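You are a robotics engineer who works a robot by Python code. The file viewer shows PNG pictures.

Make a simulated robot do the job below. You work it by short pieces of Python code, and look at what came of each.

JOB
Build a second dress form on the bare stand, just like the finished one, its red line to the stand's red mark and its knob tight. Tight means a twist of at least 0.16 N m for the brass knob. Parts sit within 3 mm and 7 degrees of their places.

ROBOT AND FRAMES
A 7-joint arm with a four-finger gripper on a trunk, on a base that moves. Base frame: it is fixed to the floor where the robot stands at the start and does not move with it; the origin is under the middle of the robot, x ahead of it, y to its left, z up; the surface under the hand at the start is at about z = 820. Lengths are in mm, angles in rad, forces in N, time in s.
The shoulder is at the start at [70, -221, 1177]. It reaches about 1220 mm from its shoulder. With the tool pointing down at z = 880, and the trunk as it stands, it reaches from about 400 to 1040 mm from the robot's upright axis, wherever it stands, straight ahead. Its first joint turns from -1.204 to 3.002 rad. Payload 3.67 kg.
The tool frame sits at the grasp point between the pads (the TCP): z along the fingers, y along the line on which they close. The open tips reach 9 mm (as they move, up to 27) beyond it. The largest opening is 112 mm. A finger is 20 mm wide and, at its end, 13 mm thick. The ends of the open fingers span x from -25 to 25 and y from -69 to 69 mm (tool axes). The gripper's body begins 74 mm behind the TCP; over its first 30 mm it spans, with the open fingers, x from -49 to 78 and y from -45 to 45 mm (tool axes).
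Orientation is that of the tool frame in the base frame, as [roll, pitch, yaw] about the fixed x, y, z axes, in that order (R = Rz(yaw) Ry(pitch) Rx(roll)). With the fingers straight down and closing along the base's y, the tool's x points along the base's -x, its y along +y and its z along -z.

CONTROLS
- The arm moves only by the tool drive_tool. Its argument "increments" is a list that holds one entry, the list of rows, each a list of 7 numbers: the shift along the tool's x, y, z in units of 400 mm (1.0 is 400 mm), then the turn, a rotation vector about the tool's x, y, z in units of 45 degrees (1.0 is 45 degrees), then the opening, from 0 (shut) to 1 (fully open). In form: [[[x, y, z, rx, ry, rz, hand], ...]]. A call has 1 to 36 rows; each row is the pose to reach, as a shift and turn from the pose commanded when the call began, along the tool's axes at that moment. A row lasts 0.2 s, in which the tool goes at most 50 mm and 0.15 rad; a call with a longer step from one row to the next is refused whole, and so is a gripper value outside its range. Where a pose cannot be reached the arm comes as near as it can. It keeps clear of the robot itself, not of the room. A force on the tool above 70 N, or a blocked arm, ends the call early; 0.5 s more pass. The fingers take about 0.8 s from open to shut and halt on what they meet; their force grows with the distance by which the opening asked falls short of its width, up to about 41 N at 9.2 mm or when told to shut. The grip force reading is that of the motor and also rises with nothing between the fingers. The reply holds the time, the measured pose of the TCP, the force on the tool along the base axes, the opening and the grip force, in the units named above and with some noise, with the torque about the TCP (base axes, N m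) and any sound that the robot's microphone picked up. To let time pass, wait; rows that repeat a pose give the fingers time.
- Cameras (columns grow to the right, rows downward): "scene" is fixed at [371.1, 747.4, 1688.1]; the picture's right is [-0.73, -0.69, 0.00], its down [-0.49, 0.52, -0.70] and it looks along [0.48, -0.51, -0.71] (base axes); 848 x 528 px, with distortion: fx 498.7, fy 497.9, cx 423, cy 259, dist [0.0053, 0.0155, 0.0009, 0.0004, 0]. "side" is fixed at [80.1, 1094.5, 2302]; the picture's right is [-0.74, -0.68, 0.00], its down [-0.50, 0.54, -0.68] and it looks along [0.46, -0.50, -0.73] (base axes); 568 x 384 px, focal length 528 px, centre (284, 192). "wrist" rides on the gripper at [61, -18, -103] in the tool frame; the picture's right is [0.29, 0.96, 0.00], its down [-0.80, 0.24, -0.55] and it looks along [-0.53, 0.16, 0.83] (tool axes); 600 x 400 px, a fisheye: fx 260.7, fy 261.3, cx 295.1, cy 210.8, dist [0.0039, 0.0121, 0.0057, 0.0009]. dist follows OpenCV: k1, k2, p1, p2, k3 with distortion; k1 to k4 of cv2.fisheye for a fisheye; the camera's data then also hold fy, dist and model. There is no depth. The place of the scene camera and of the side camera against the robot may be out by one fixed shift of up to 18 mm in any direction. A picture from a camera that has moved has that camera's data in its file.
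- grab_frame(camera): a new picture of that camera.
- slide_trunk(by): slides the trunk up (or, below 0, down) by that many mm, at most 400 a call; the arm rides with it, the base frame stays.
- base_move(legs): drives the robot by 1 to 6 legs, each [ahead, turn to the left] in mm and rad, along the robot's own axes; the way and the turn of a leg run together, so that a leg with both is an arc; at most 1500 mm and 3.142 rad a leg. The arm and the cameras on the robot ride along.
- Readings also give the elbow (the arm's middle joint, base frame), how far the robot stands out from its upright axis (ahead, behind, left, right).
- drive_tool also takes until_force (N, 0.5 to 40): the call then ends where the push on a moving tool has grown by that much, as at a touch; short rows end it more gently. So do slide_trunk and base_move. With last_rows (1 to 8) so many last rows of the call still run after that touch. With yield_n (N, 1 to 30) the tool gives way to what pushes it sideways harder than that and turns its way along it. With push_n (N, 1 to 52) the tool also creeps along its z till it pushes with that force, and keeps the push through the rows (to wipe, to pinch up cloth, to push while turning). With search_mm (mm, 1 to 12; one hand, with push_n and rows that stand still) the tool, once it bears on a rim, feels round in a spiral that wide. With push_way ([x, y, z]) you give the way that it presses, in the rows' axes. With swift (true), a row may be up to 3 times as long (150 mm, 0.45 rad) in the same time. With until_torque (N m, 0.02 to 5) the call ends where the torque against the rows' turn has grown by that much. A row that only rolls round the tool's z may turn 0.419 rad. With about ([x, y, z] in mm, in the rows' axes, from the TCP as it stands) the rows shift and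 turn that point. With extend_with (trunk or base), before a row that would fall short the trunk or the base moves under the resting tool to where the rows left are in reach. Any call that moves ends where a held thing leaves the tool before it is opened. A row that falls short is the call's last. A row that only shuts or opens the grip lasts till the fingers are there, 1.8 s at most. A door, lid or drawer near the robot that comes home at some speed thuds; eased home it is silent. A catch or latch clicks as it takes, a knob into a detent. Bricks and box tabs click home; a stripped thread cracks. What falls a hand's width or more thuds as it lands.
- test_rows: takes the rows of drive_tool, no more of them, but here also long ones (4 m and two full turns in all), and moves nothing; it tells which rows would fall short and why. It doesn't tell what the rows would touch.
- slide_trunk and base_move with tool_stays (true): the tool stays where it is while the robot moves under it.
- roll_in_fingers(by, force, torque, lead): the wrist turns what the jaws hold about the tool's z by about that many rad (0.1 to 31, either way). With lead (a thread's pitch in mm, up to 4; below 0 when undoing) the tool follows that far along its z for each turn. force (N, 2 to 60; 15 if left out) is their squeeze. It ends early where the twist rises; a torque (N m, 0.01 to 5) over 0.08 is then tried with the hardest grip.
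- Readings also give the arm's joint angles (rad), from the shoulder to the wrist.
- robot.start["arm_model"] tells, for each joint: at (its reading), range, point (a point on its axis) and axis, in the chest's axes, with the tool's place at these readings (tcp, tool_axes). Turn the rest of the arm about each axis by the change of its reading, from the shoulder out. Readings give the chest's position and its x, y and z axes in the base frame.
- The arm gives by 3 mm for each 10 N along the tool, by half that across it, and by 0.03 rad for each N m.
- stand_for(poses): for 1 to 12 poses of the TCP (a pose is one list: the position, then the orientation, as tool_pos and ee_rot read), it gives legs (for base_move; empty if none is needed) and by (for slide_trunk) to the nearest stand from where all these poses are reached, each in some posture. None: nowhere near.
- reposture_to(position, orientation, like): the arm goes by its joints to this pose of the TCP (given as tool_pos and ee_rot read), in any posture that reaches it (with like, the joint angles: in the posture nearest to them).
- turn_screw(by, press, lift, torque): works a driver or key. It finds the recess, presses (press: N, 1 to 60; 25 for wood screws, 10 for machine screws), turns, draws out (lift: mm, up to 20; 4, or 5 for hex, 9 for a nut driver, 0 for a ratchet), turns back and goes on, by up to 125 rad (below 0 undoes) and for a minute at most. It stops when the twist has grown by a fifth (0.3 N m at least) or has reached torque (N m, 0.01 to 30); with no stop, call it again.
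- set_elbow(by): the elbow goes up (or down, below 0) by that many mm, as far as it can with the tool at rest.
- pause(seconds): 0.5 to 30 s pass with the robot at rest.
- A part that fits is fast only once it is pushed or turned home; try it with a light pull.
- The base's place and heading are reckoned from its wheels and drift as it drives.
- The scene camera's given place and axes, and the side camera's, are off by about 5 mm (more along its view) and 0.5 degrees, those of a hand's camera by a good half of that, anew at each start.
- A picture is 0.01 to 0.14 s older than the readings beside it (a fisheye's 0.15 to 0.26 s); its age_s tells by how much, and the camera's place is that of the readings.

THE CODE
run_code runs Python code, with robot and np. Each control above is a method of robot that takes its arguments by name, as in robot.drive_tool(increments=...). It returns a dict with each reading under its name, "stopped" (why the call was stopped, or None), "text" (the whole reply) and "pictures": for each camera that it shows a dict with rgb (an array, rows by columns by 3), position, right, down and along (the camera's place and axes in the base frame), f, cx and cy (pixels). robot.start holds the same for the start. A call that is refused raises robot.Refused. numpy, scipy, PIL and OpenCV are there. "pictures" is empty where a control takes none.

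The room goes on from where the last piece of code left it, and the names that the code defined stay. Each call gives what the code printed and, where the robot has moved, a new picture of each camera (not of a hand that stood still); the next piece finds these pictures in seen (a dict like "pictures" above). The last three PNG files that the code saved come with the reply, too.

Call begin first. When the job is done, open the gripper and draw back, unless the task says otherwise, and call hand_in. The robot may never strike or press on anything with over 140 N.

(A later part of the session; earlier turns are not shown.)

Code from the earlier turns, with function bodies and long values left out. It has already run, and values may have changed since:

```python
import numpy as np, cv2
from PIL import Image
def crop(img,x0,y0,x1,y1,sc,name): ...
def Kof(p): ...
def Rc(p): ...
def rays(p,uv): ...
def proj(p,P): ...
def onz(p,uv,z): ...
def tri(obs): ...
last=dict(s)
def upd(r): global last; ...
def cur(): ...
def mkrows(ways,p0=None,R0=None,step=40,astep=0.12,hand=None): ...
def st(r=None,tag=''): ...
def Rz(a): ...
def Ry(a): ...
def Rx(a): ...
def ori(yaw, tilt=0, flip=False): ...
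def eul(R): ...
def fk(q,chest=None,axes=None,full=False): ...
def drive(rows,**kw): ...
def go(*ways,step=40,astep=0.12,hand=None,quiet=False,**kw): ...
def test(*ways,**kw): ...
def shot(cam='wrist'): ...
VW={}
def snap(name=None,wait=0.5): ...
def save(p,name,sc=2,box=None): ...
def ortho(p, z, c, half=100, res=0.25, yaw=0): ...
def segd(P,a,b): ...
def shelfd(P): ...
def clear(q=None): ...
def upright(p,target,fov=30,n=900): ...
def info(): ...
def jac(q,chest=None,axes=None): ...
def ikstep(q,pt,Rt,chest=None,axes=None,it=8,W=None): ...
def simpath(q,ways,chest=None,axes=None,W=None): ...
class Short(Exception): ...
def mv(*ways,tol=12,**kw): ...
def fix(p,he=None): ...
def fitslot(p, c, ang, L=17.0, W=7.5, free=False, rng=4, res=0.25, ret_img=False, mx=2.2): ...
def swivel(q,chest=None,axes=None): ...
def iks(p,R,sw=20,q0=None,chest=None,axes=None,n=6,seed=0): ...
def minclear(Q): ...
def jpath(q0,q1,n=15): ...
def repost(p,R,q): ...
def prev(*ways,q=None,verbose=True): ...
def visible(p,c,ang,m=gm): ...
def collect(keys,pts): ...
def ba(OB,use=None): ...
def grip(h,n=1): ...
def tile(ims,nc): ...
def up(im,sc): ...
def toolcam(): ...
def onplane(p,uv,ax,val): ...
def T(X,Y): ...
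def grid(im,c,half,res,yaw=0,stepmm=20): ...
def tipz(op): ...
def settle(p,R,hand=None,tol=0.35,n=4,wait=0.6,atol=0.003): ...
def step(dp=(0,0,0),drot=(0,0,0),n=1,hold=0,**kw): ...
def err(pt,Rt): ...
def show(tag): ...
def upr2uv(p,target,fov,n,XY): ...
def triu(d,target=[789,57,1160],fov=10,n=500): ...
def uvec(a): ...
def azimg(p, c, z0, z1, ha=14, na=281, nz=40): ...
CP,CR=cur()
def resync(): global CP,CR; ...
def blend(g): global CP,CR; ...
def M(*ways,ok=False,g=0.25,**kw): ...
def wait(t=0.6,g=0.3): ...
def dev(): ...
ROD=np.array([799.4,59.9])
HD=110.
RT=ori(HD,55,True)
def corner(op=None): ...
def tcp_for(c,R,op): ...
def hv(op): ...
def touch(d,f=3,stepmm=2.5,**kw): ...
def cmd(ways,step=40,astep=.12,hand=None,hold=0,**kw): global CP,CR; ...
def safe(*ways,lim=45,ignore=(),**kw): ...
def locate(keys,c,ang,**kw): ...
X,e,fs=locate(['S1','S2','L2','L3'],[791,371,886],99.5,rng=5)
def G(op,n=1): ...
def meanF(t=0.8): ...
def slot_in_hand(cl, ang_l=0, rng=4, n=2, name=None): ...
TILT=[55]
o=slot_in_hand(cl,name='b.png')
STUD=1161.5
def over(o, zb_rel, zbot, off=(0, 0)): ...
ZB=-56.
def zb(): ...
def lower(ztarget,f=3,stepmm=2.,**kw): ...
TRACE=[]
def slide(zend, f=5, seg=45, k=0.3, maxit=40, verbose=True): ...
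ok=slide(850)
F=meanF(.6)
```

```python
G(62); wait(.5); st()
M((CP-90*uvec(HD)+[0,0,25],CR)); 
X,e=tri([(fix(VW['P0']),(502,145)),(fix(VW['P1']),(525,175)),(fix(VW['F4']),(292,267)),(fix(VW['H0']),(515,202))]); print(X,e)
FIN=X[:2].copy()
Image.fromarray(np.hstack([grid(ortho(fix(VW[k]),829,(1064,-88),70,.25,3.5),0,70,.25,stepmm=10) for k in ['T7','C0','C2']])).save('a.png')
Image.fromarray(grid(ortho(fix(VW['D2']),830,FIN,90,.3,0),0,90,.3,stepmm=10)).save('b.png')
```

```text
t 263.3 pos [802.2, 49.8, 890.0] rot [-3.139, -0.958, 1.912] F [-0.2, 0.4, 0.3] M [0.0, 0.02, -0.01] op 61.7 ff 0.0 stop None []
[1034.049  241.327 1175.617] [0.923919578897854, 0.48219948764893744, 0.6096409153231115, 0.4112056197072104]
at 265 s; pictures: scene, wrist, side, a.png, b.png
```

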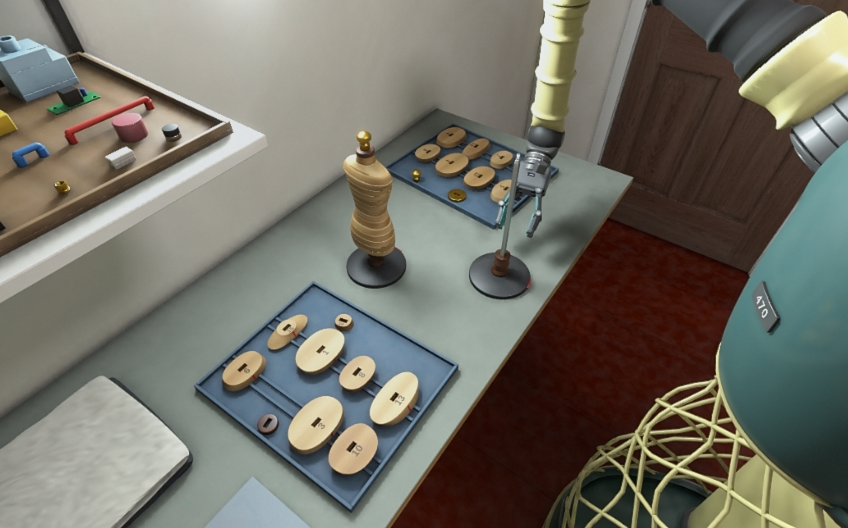

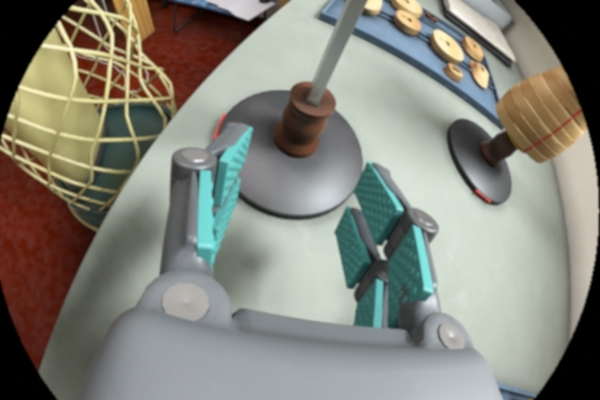

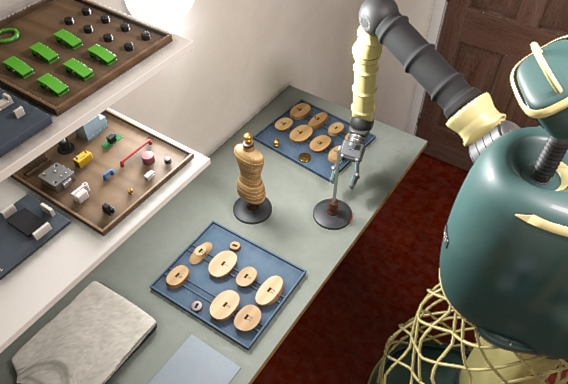

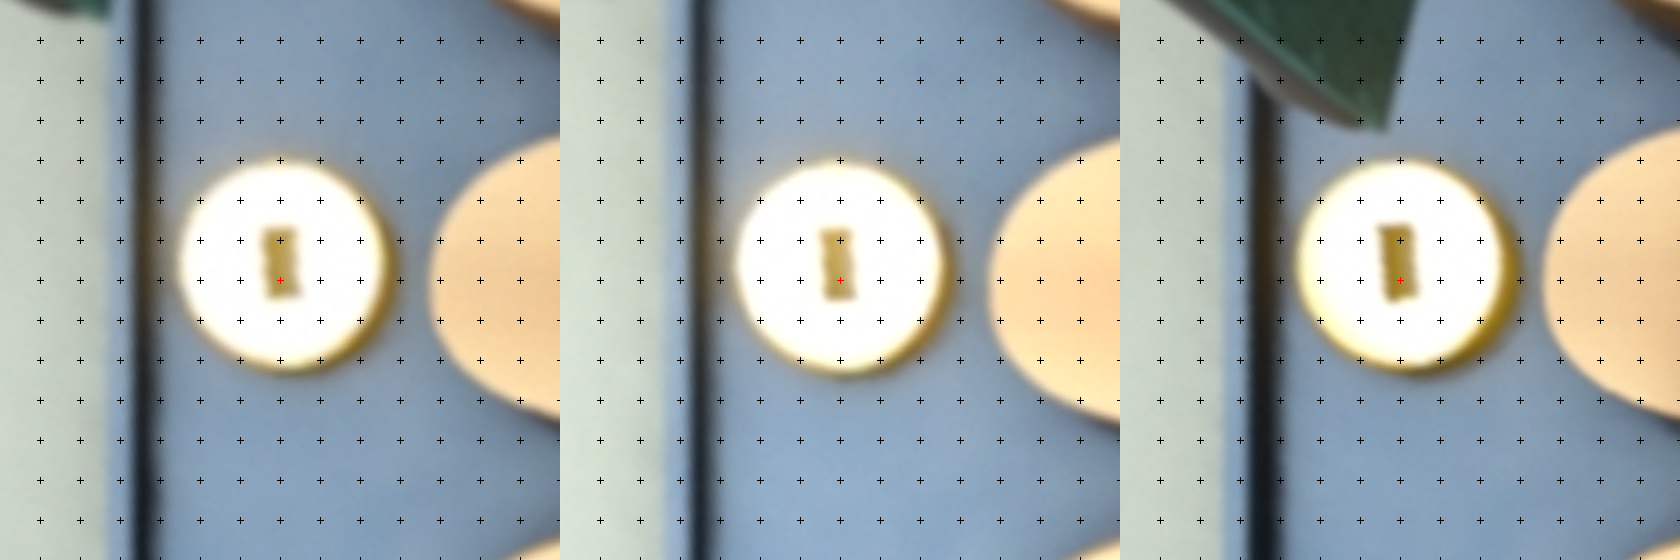

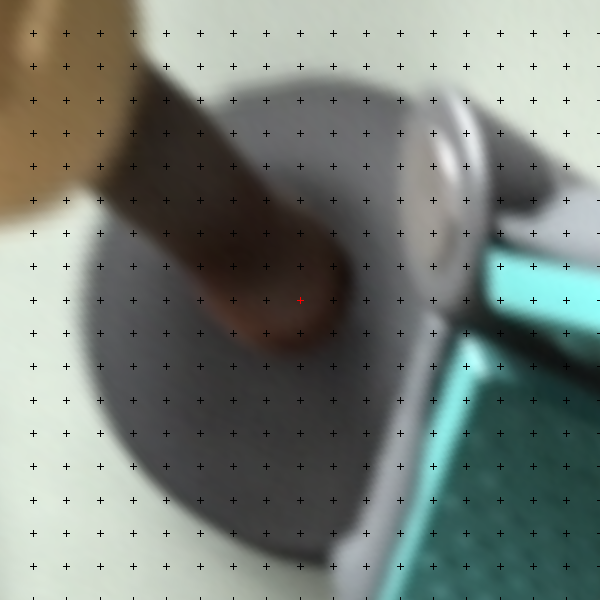

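```python
def clear(q=None):
    q=last['joint angles'] if q is None else q
    p,R,pts,_=fk(q,full=True)
    t=np.linspace(0,1,25)[:,None]
    A=np.r_[pts[1]+t*(pts[3]-pts[1]),pts[3]+t*(pts[5]-pts[3]),pts[5]+t*(p-R[:,2]*110-pts[5])]
    rr=np.r_[np.full(25,65),np.full(25,58),np.linspace(60,55,25)]
    H=p+np.array([[x,y,z] for x in(-25,25) for y in(-62,0,62) for z in(-40,20)]+[[75,-19,-110]])@R.T
    A2=np.r_[A,H]; r2=np.r_[rr,np.full(len(H),14)]
    body=(segd(A,np.r_[ROD,890],np.r_[ROD,max(891,STACK[0])])-rr).min()-58 if STACK[0]>900 else 999
    out={'rod':min(body,(segd(A,np.r_[ROD,830],np.r_[ROD,1162])-rr).min()-10),
         'fin':min((segd(A2,np.r_[FIN,880],np.r_[FIN,1090])-r2).min()-60,(segd(A2,np.r_[FIN,1090],np.r_[FIN,1178])-r2).min()-18),
         'shelf':(shelfd(A2)-r2).min(),'table':(A[:,2]-rr-820)[A[:,0]>580].min()}
    return {k:int(v) for k,v in out.items()}
STACK=[892.]
hD=-107.; RDk=ori(hD,55,True)
ws=[([860,-70,1000],RT),([1000,-150,1000],ori(180,55,True)),([1072,-75,960],RDk),([1072,-75,900],RDk)]
safe(*ws); wait(1); snap('K1',0)
X,e,fs=locate(['K1','C2','T7','C0'],[1068,-87.7,829],8,rng=4); print(X,e,[(f['c'],f['ang'],f['rms'],f['con']) for f in fs])
Image.fromarray(grid(ortho(fix(VW['K1']),X[2],X,70,.2,3.5),0,70,.2,stepmm=10)).save('a.png')
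```

```text
prev: end [ 1.76   0.134 -0.456  1.307 -0.406 -1.083 -0.718] sw -26 margin [0.7  0.52 1.9  0.57 1.85 0.38 2.26] min|q6| 1.08 {'rod': 122, 'fin': 13, 'shelf': 255, 'table': 88}
Traceback (most recent call last):
  File "code42", line 18, in <module>
    safe(*ws); wait(1); snap('K1',0)
    ~~~~^^^^^
  File "code33", line 19, in safe
    if bad: raise Short('clearance %s'%c)
            ^^^^^^^^^^^^^^^^^^^^^^^^^^^^^
Short: clearance {'rod': 122, 'fin': 13, 'shelf': 255, 'table': 88}
at 265 s; pictures: none, as the robot has not moved
```

```python
def swing(sw):
    p,R=CP.copy(),CR.copy()
    qs=iks(p,R,sw,q0=last['joint angles'])
    if not qs: raise Short('no ik')
    Q,PP=jpath(last['joint angles'],qs[0]); print(' swing',int(swivel(last['joint angles'])),'->',sw,'tool strays',np.linalg.norm(PP-p,axis=1).max().round(0),'low',PP[:,2].min().round(0),minclear(Q))
    r=upd(robot.reposture_to(position=[float(v) for v in p],orientation=eul(R),like=[float(v) for v in qs[0]]))
    if r['stopped'] or np.linalg.norm(cur()[0]-p)>8: print(r['text']); resync(); raise Short('swing')
    print('  now sw',int(swivel(last['joint angles'])),dev())
safe(([870,-90,1000],RT),([960,-170,1020],ori(160,55,True)))
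swing(30)
ws=[([1020,-140,1000],ori(200,55,True)),([1072,-75,960],RDk),([1072,-75,900],RDk)]
safe(*ws); wait(1); snap('K1',0)
X,e,fs=locate(['K1','C2','T7','C0'],[1068,-87.7,829],8,rng=4); print(X,e,[(f['c'],f['ang'],f['rms'],f['con']) for f in fs])
Image.fromarray(grid(ortho(fix(VW['K1']),X[2],X,70,.2,3.5),0,70,.2,stepmm=10)).save('a.png')
```

```text
prev: end [ 2.044  0.557 -0.608  1.401  0.341 -1.605 -0.142] sw -18 margin [0.7  0.96 1.88 0.58 1.85 0.4  2.86] min|q6| 1.12 {'rod': 135, 'fin': 202, 'shelf': 486, 'table': 120}
   {'rod': 257, 'fin': 278, 'shelf': 481, 'table': 210} elbow [849.6, -73.3, 1506.1] q [2.044, 0.555, -0.611, 1.401, 0.346, -1.606, -0.143] chest [176.8, 88.2, 1339.2]
 swing -18 -> 30 tool strays 16.0 low 1015.0 {'rod': 257, 'fin': 278, 'shelf': 481, 'table': 197}
  now sw 33 (array([-1.9,  1.7,  1.3]), array([4., 3., 4.]))
 prev: end [ 1.838  0.559  0.156  1.32  -1.128 -1.429 -0.337] sw 18 margin [0.68 0.96 2.41 1.1  1.73 0.3  2.59] min|q6| 1.43 {'rod': 151, 'fin': 49, 'shelf': 382, 'table': 108}
   {'rod': 138, 'fin': 51, 'shelf': 392, 'table': 89} elbow [873.3, -35.0, 1419.0] q [1.841, 0.564, 0.136, 1.312, -1.119, -1.41, -0.367] chest [178.1, 87.3, 1335.6]
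[1066.738  -90.423  834.074] [0.512114635892816, 0.21791275429034745, 0.17846471833681207, 0.045826433809539116] [(array([1066.424,  -90.217,  834.127]), np.float64(8.969837962128338), np.float64(5.075552686318223), np.float64(93.74412053676562)), (array([1066.854,  -90.609,  834.127]), np.float64(8.314244126644725), np.float64(4.206094869646883), np.float64(100.73541572242758)), (array([1066.933,  -90.438,  834.127]), np.float64(8.173211360771052), np.float64(4.872321716799878), np.float64(89.27860791880511)), (array([1066.7  ,  -90.5  ,  834.127]), np.float64(6.079263260536055), np.float64(5.574243677807068), np.float64(66.36955508687333))]
at 276 s; pictures: scene, wrist, side, a.png
```

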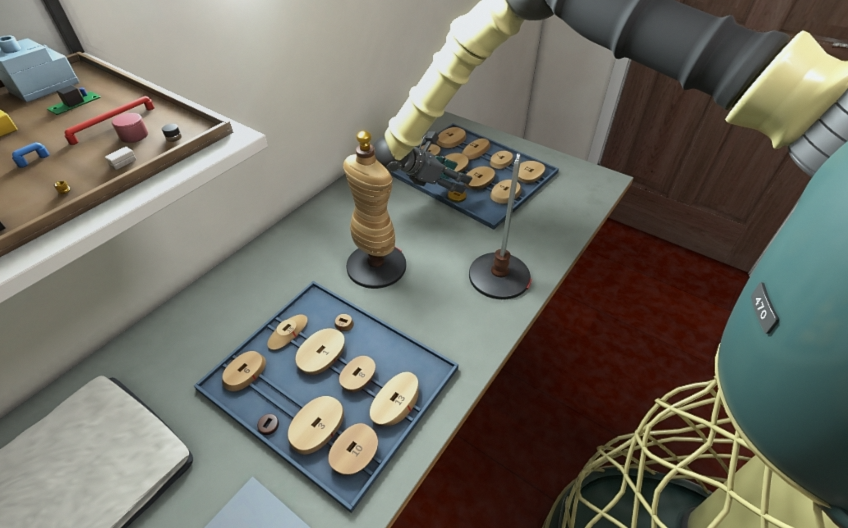

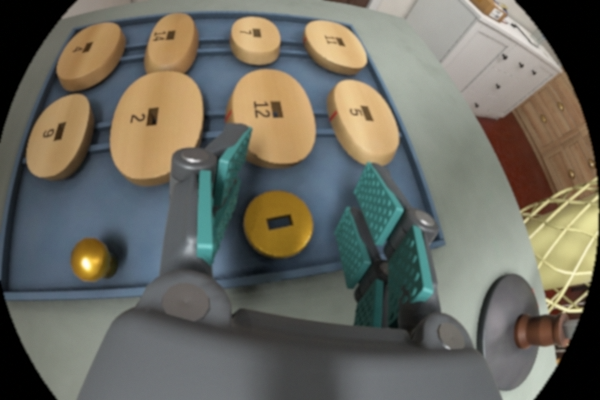

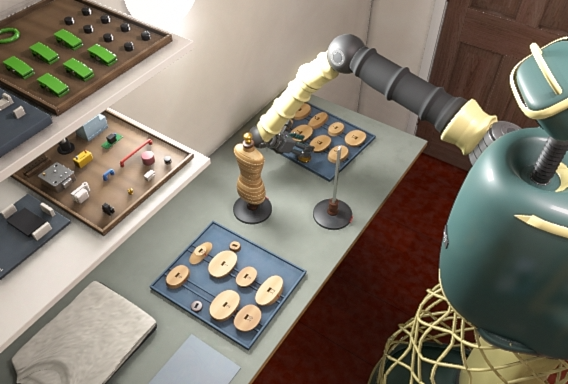

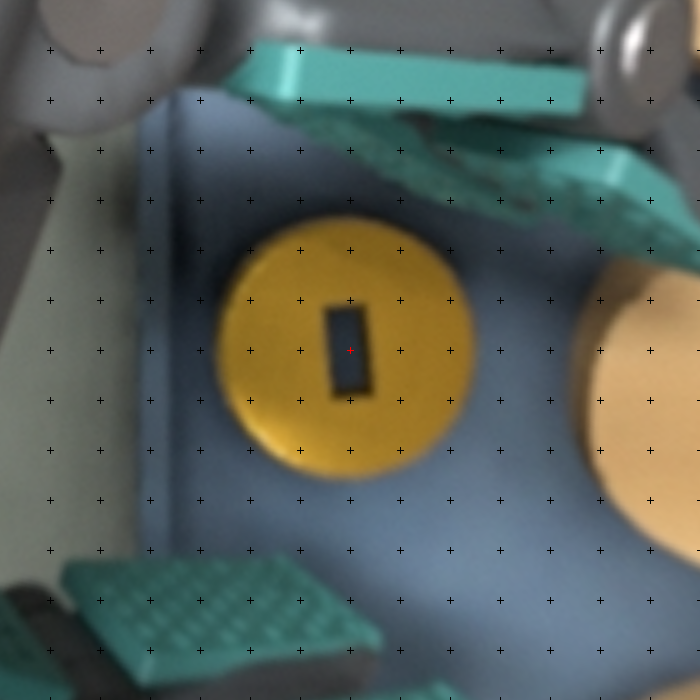

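```python
dk=np.array([1066.6,-90.4,834.1]); 
c=dk-0.5*uvec(hD); c[2]=842
P=tcp_for(c,RDk,52)
M((P+[0,0,12],RDk,hv(64))); wait(.8); 
M((P,RDk),until_force=4,step=5); wait(.6); print(dev(),clear())
aD=8.5-(hD+180)   # slot heading in the hand's level frame
cl=Rz(hD).T@(dk-cur()[0]); print('expected',cl,aD); print(slot_in_hand(cl,aD))
r=touch((0,0,-22),3,1.2); print(r['stopped'],corner(),r['wrist_force'],meanF(.5),dev())
cl=Rz(hD).T@(dk-cur()[0]); print('expected',cl,aD); print(slot_in_hand(cl,aD,name='a.png'))
```

```text
(array([ 1.1,  0.6, -0.8]), array([-2., -0., -0.])) {'rod': 128, 'fin': 54, 'shelf': 400, 'table': 62}
expected [  8.437  -1.603 -41.1  ] -64.5
[  7.381  -1.661 -41.1   -64.344   5.772  91.165]
stopped in row 16: the force on the tool changed by as much as was asked; the commanded pose now lies on the row's line, as far along as the tool got [1067.499  -87.53   827.515] [-0.6, -0.1, 0.5] [ 0.04  0.03 -0.46] (array([-0.5,  0.5,  0. ]), array([-2., -0., -0.]))
expected [  7.874  -0.102 -27.3  ] -64.5
[  8.472  -0.945 -27.3   -64.288   7.412  85.355]
at 284 s; pictures: scene, wrist, side, a.png
```

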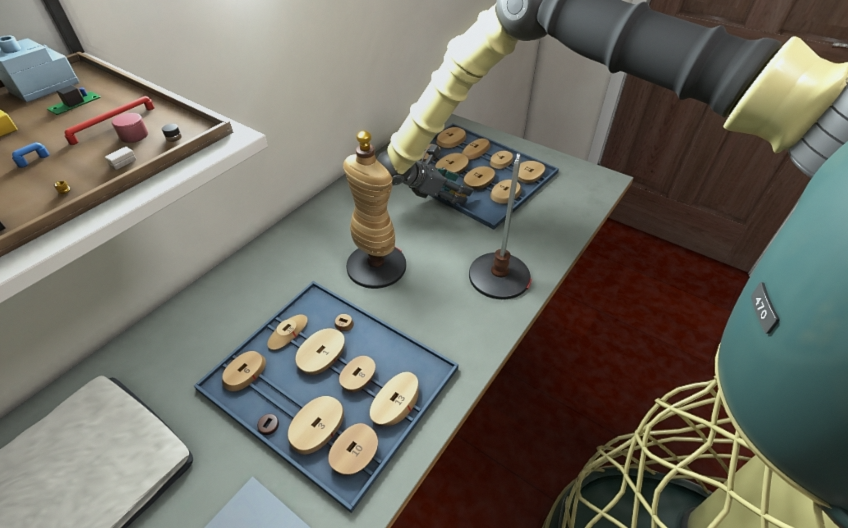

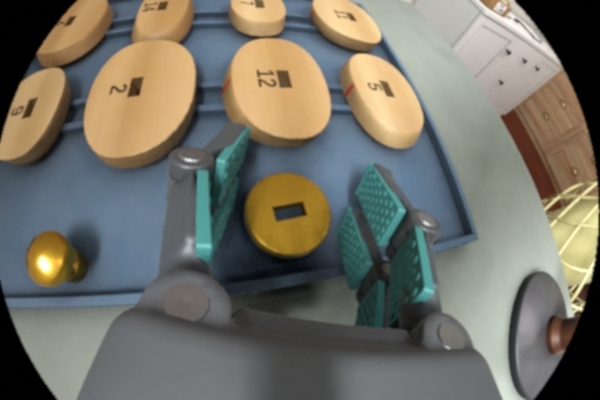

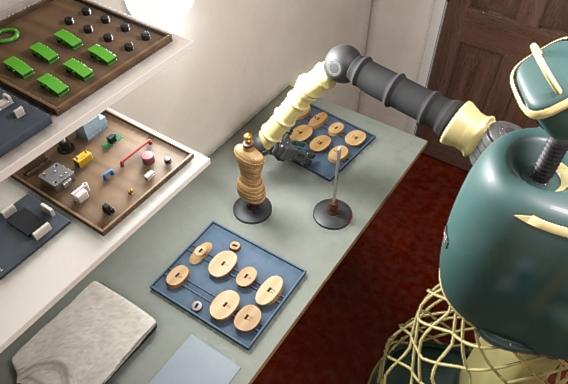

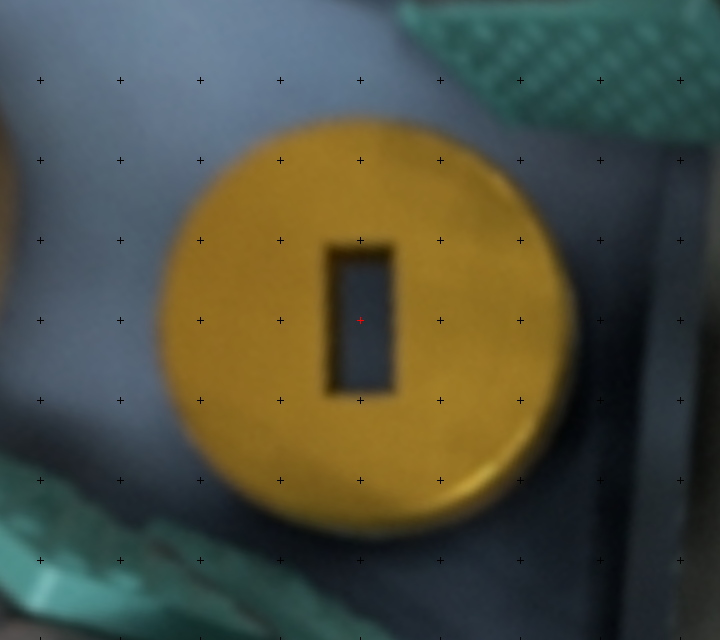

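```python
r=touch((0,0,-6),5,.6); print(r['stopped'],corner(),r['wrist_force'],r['moment'],meanF(.8),last['moment'],dev())
```

```text
stopped in row 4: the force on the tool changed by as much as was asked; the commanded pose now lies on the row's line, as far along as the tool got [1066.399  -86.63   826.615] [-0.2, 0.2, 0.1] [-0.02, 0.0, 0.0] [-0.11 -0.08  0.32] [0.01, 0.0, 0.02] (array([-1.5,  1.3, -0.2]), array([-2., -0., -0.]))
at 287 s; pictures: scene, wrist, side
```

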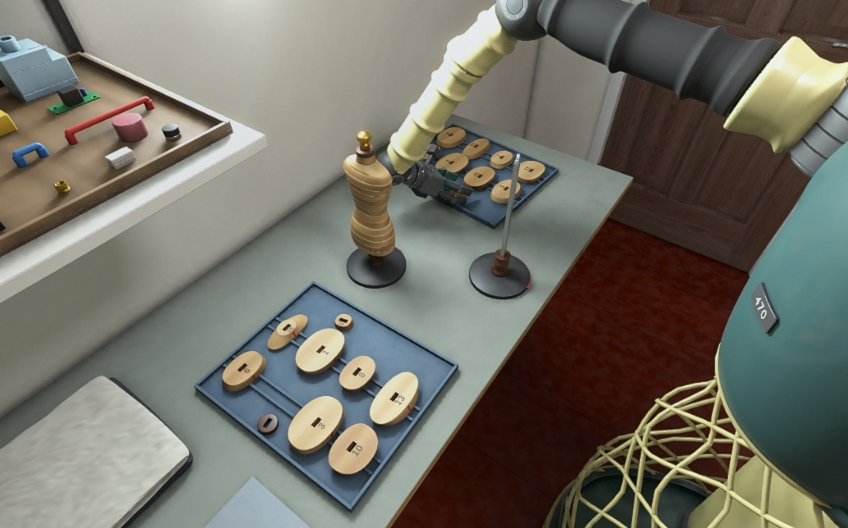

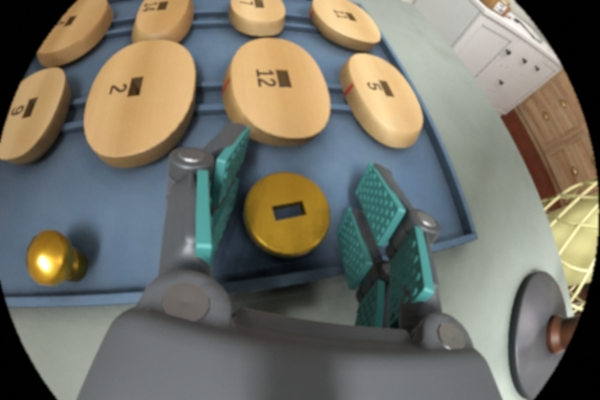

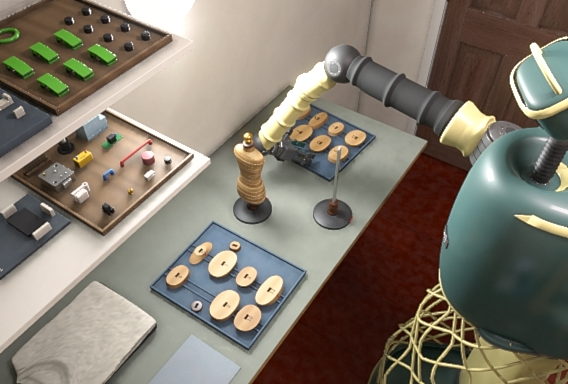

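```python
M((CP+[0,0,1.0],CR),g=0); wait(.5,0)
cl=np.r_[8.4,-.9,834.1-CP[2]]; print(slot_in_hand(cl,aD))
G(38,2); print(meanF(.6)); st()
print(slot_in_hand(cl,aD))
M((CP+[0,0,25],CR),step=8); print(meanF()); st()
o=slot_in_hand(cl,aD,name='a.png'); print(o)
```

```text
[  8.094  -1.413 -27.4   -64.499   6.987  95.328]
[-0.98  1.05  0.5 ]
 t 289.0 pos [1068.9, -80.6, 862.4] rot [3.141, -0.963, -1.869] F [-1.1, 1.3, 0.8] M [-0.03, -0.02, 0.02] op 51.3 ff 40.3 stop None []
[  8.723  -0.427 -27.4   -64.111   6.357  81.412]
[ 0.16  0.07 -0.96]
 t 291.1 pos [1068.5, -81.9, 885.7] rot [-3.14, -0.958, -1.867] F [0.5, -0.6, -2.2] M [-0.02, -0.02, 0.0] op 51.3 ff 40.5 stop None []
[  9.384   0.106 -27.4   -61.794   9.488  58.686]
at 291 s; pictures: scene, wrist, side, a.png
```

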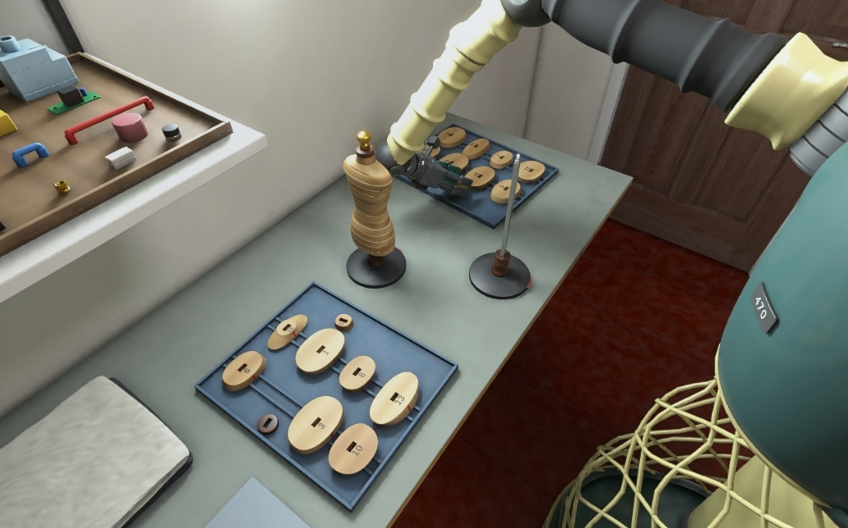

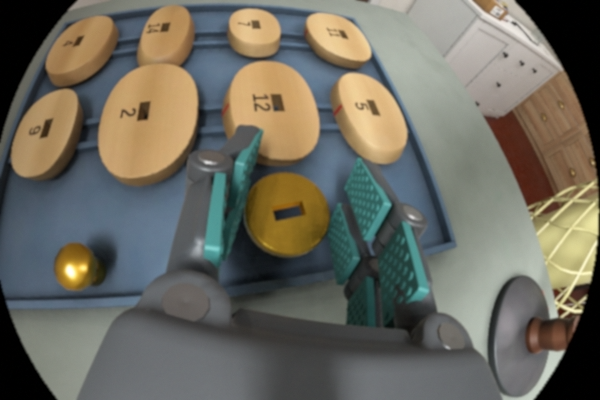

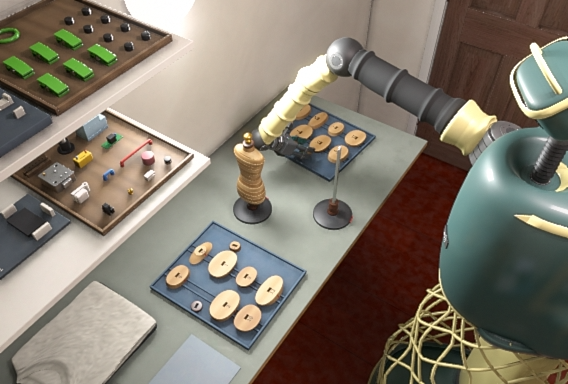

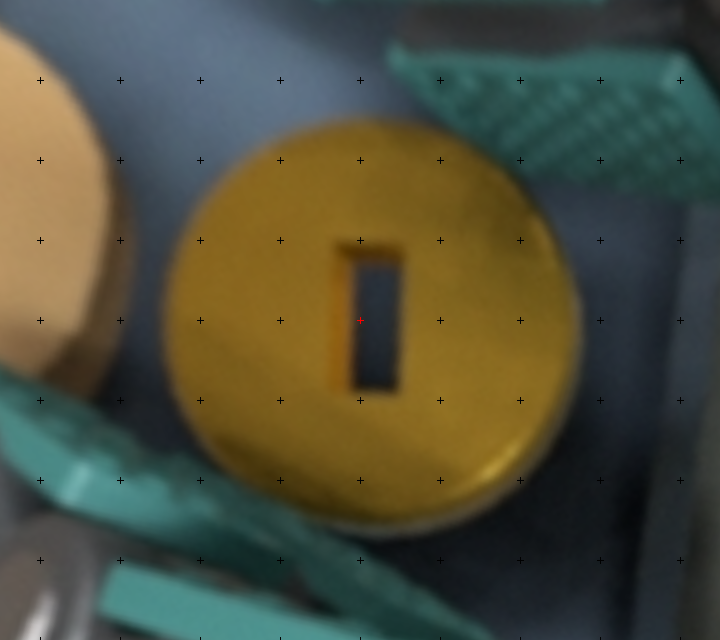

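```python
o=np.array([8.65,-.6,-27.4,-64.1]); ZB=-34.5
P,R=over(o,ZB,STUD+8); hh=HD-o[3]
safe((CP+[0,-30,70],CR),([1000,-90,1100],ori(215,55,True)),(P-50*uvec(hh)+[0,0,15],R),(P-50*uvec(hh)+[0,0,-10],R)); wait(1); wait(.5); print(dev())
p=fix(snap('H1',0))
Image.fromarray(np.hstack([grid(ortho(p,STUD,ROD,20,.07,20),0,20,.07,stepmm=5),grid(ortho(p,STUD-10,ROD,20,.07,20),0,20,.07,stepmm=5)])).save('a.png')
print(slot_in_hand(o[:3],o[3],name='b.png'))
```

```text
prev: end [ 2.546  0.703 -0.043  1.788 -0.139 -1.546  0.565] sw 30 margin [0.38 0.97 2.45 0.72 1.72 0.26 2.42] min|q6| 1.4 {'rod': 111, 'fin': 60, 'shelf': 346, 'table': 92}
   {'rod': 108, 'fin': 132, 'shelf': 349, 'table': 377} elbow [761.2, -190.9, 1640.7] q [2.536, 0.705, -0.04, 1.787, -0.141, -1.541, 0.565] chest [176.8, 88.9, 1335.9]
(array([-0.3, -0.9, -1.8]), array([-1.,  1., -1.]))
[  8.754  -0.561 -27.4   -63.569  16.281  42.431]
at 297 s; pictures: scene, wrist, side, a.png, b.png
```

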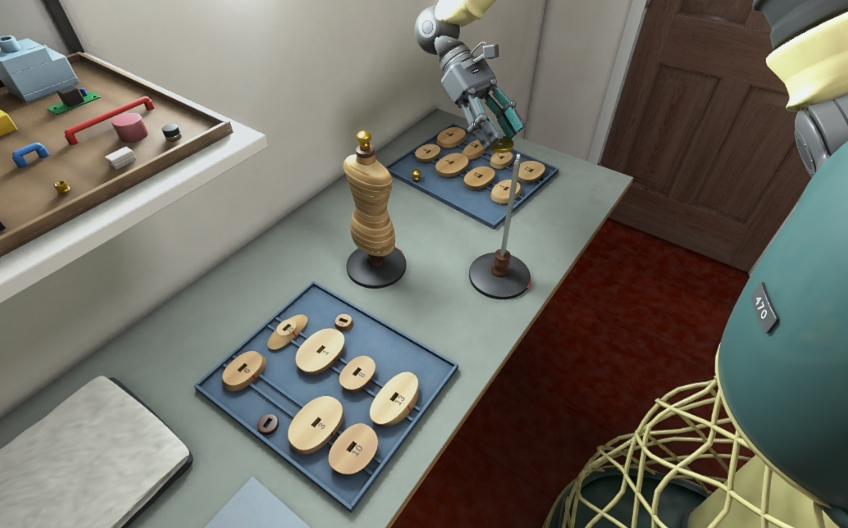

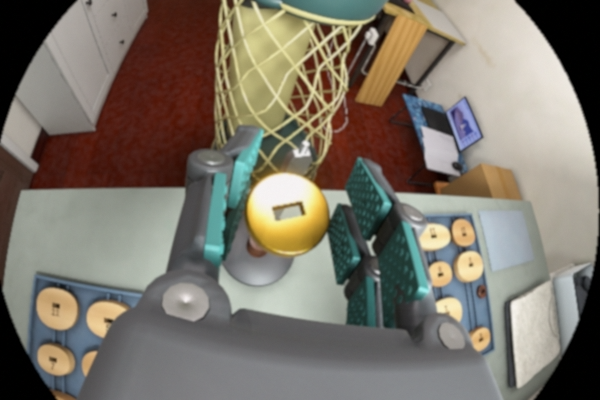

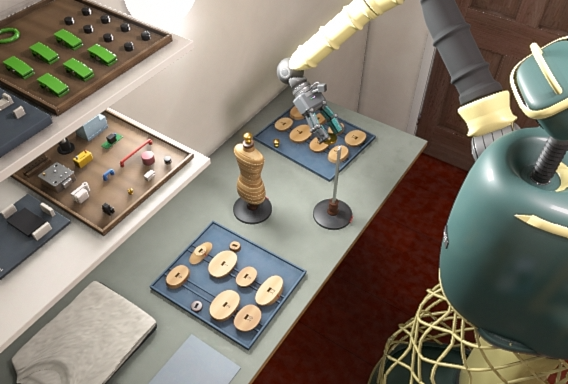

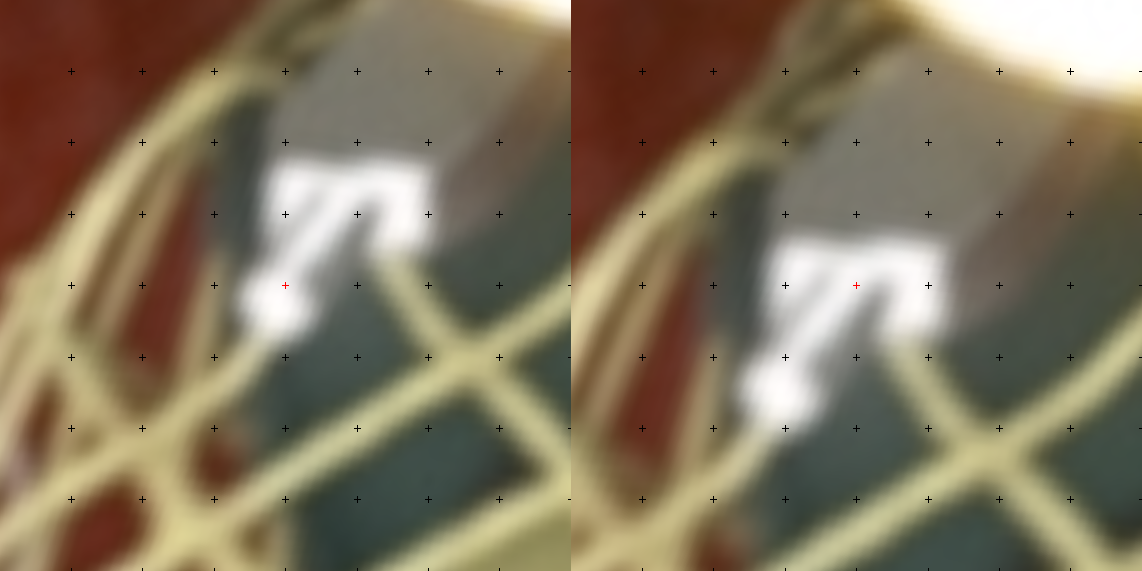

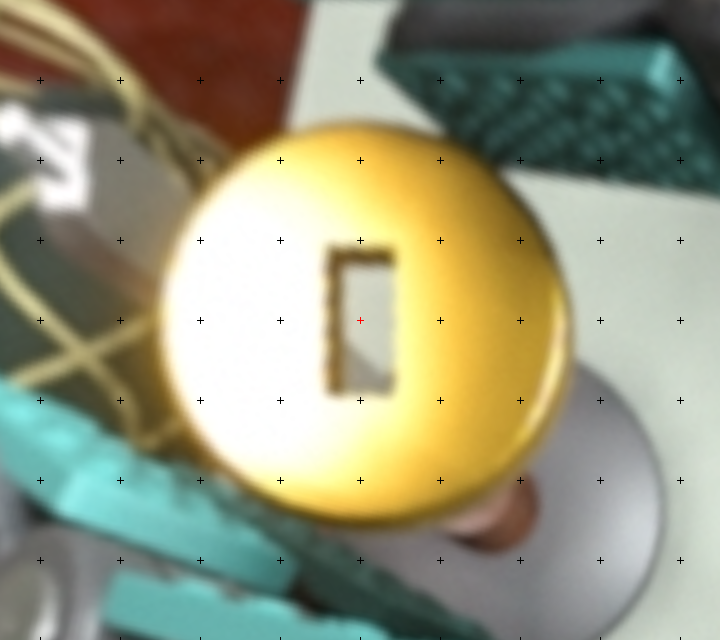

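```python
M((CP+[0,0,12],CR)); M((P,R),step=15); wait(.8); print(dev())
r=lower(STUD-30,3,2); print(meanF(.6),dev())
```

```text
(array([0.1, 0.9, 1.1]), array([ 4., -2., -2.]))
  lower: zbot 1152.7 stop F [0.0, -0.6, -1.7] M [-0.01, -0.03, 0.03] [1.2 1.8 0. ]
[-0.15 -0.11 -1.49] (array([1.2, 1.9, 0.1]), array([ 3., -4., -2.]))
at 304 s; pictures: scene, wrist, side
```

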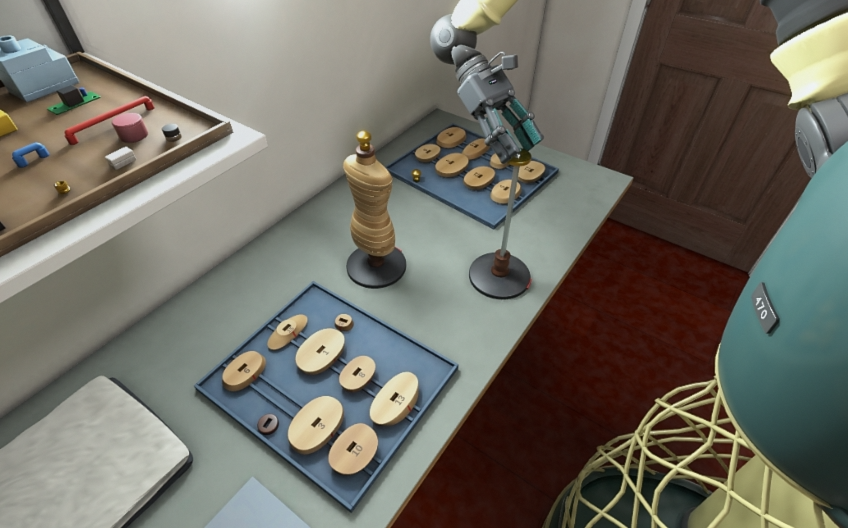

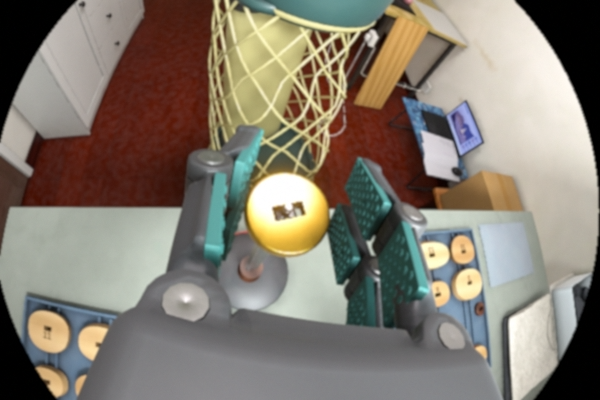

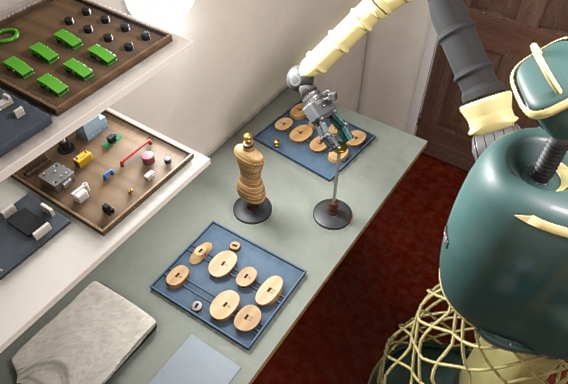

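```python
def handview(o,name,half=15,n=4):
    ims=[]
    for i in range(n):
        p=dict(shot('wrist')); ims.append(p['rgb'].astype(np.float32))
    p['rgb']=np.mean(ims,0).astype(np.uint8); p['tp']=np.zeros(3); p['tR']=ori(0,TILT[0],True); p=fix(p)
    out=[]
    for dz in (0,-7):
        im=ortho(p,o[2]+dz,o[:2],half,.05,o[3]); c=int(half/.05)
        cv2.rectangle(im,(c-87,c-187),(c+87,c+187),(255,0,0),1); cv2.drawMarker(im,(c,c),(255,0,0),cv2.MARKER_CROSS,15,1); out.append(im)
    Image.fromarray(np.hstack(out)).save(name)
handview(o,'a.png')
```

```text
at 304 s; pictures: a.png
```

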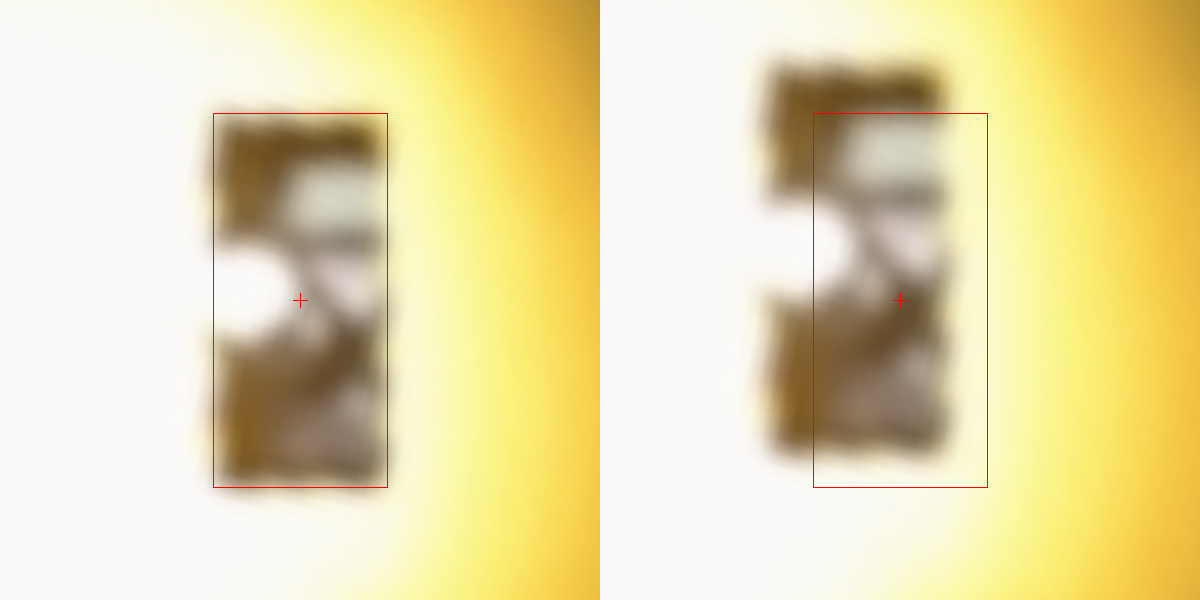

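```python
M((CP+1.6*uvec(200)+[0,0,1],CR),g=0); wait(.6,0); print(dev())
r=lower(STUD-30,3,1.5); print(meanF(.6),dev())
if not r['stopped']:
    ok=slide(905); print(ok,clear())
```

```text
(array([ 0.7,  0.8, -0.7]), array([ 2., -3., -0.]))
  lower: zbot 1131.4 free F [0.2, -0.6, -1.6] M [-0.01, -0.04, -0.03] [-1.   2.3 -0.1]
[ 0.34 -0.66 -1.41] (array([-1. ,  2.3, -0.2]), array([ 2., -2.,  1.]))
  z 1085.1 free F [0.2, -2.0, -1.2] mean [ 0.41 -1.43 -1.72] M [-0.07, -0.02, -0.01] dev [-1.1  1.7 -1.4] tot [0. 0.]
  z 1039.4 free F [-1.3, -0.5, -1.7] mean [-1.24 -0.6  -1.45] M [0.01, 0.0, -0.02] dev [ 0.7  1.7 -2.1] tot [ 0.123 -0.429]
  z 994.4 free F [0.5, -0.3, -1.0] mean [ 0.07  0.31 -1.09] M [0.0, 0.01, -0.01] dev [ 0.5  1.6 -2.1] tot [-0.249 -0.609]
  z 950.7 free F [-1.0, 0.3, -0.5] mean [-0.95  1.62 -0.95] M [0.01, -0.01, -0.02] dev [ 2.2  2.5 -0.8] tot [-0.249 -0.609]
  z 905.2 free F [-1.2, -0.9, -1.7] mean [-0.54  0.04 -1.6 ] M [-0.02, 0.01, 0.01] dev [ 1.3  2.5 -1.3] tot [-0.534 -0.123]
  z 902.3 free F [-0.6, -0.1, -1.8] mean [-0.26 -0.38 -1.61] M [-0.02, -0.05, -0.01] dev [ 0.5  2.2 -2.7] tot [-0.534 -0.123]
True {'rod': 32, 'fin': 85, 'shelf': 429, 'table': 125}
at 326 s; pictures: scene, wrist, side
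```

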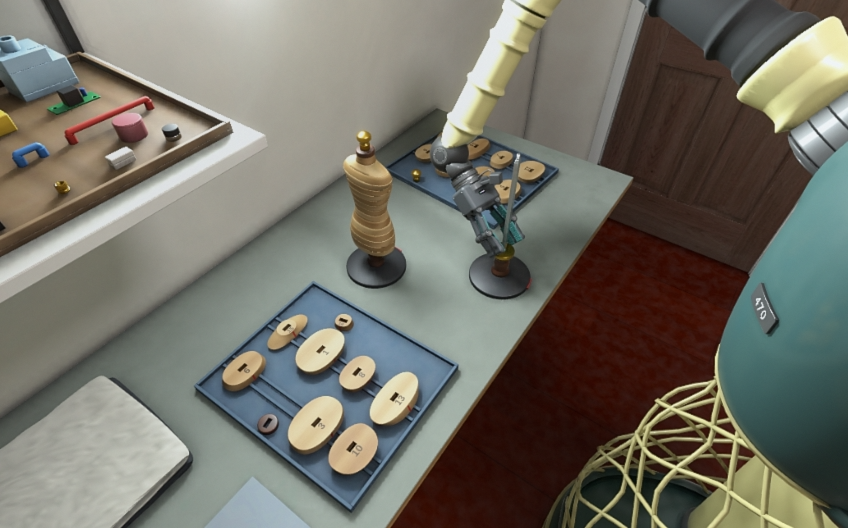

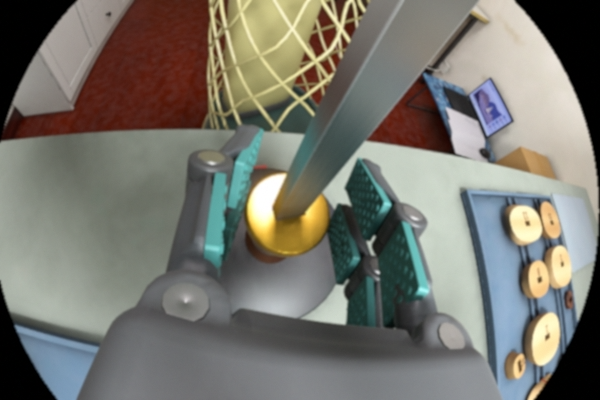

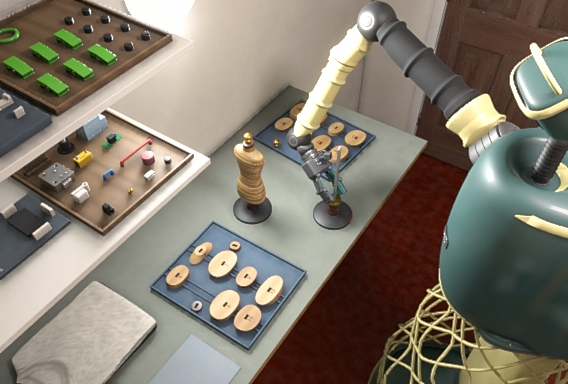

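```python
r=lower(885,4,1.2); F=meanF(.6); print(F,dev(),zb())
if r['stopped'] and 889<zb()<896:
    G(70); wait(.5,0); st()
    M((CP-90*uvec(hh)+[0,0,30],CR),step=25); wait(.6); snap('A1',0)
    Image.fromarray(upright(fix(VW['A1']),[*ROD,880],25,700)).save('a.png')
```

```text
lower: zbot 895.2 stop F [0.2, 0.6, -0.8] M [0.01, -0.01, -0.02] [1.8 2.1 0. ]
[-0.12  0.17 -1.54] (array([1.8, 2.1, 0.1]), array([ 2., -4., -1.])) 895.3
 t 329.6 pos [808.0, 60.1, 929.0] rot [3.134, -0.958, 3.043] F [0.1, -0.4, -0.2] M [-0.02, 0.03, 0.01] op 69.4 ff 0.1 stop None []
at 331 s; pictures: scene, wrist, side, a.png
```

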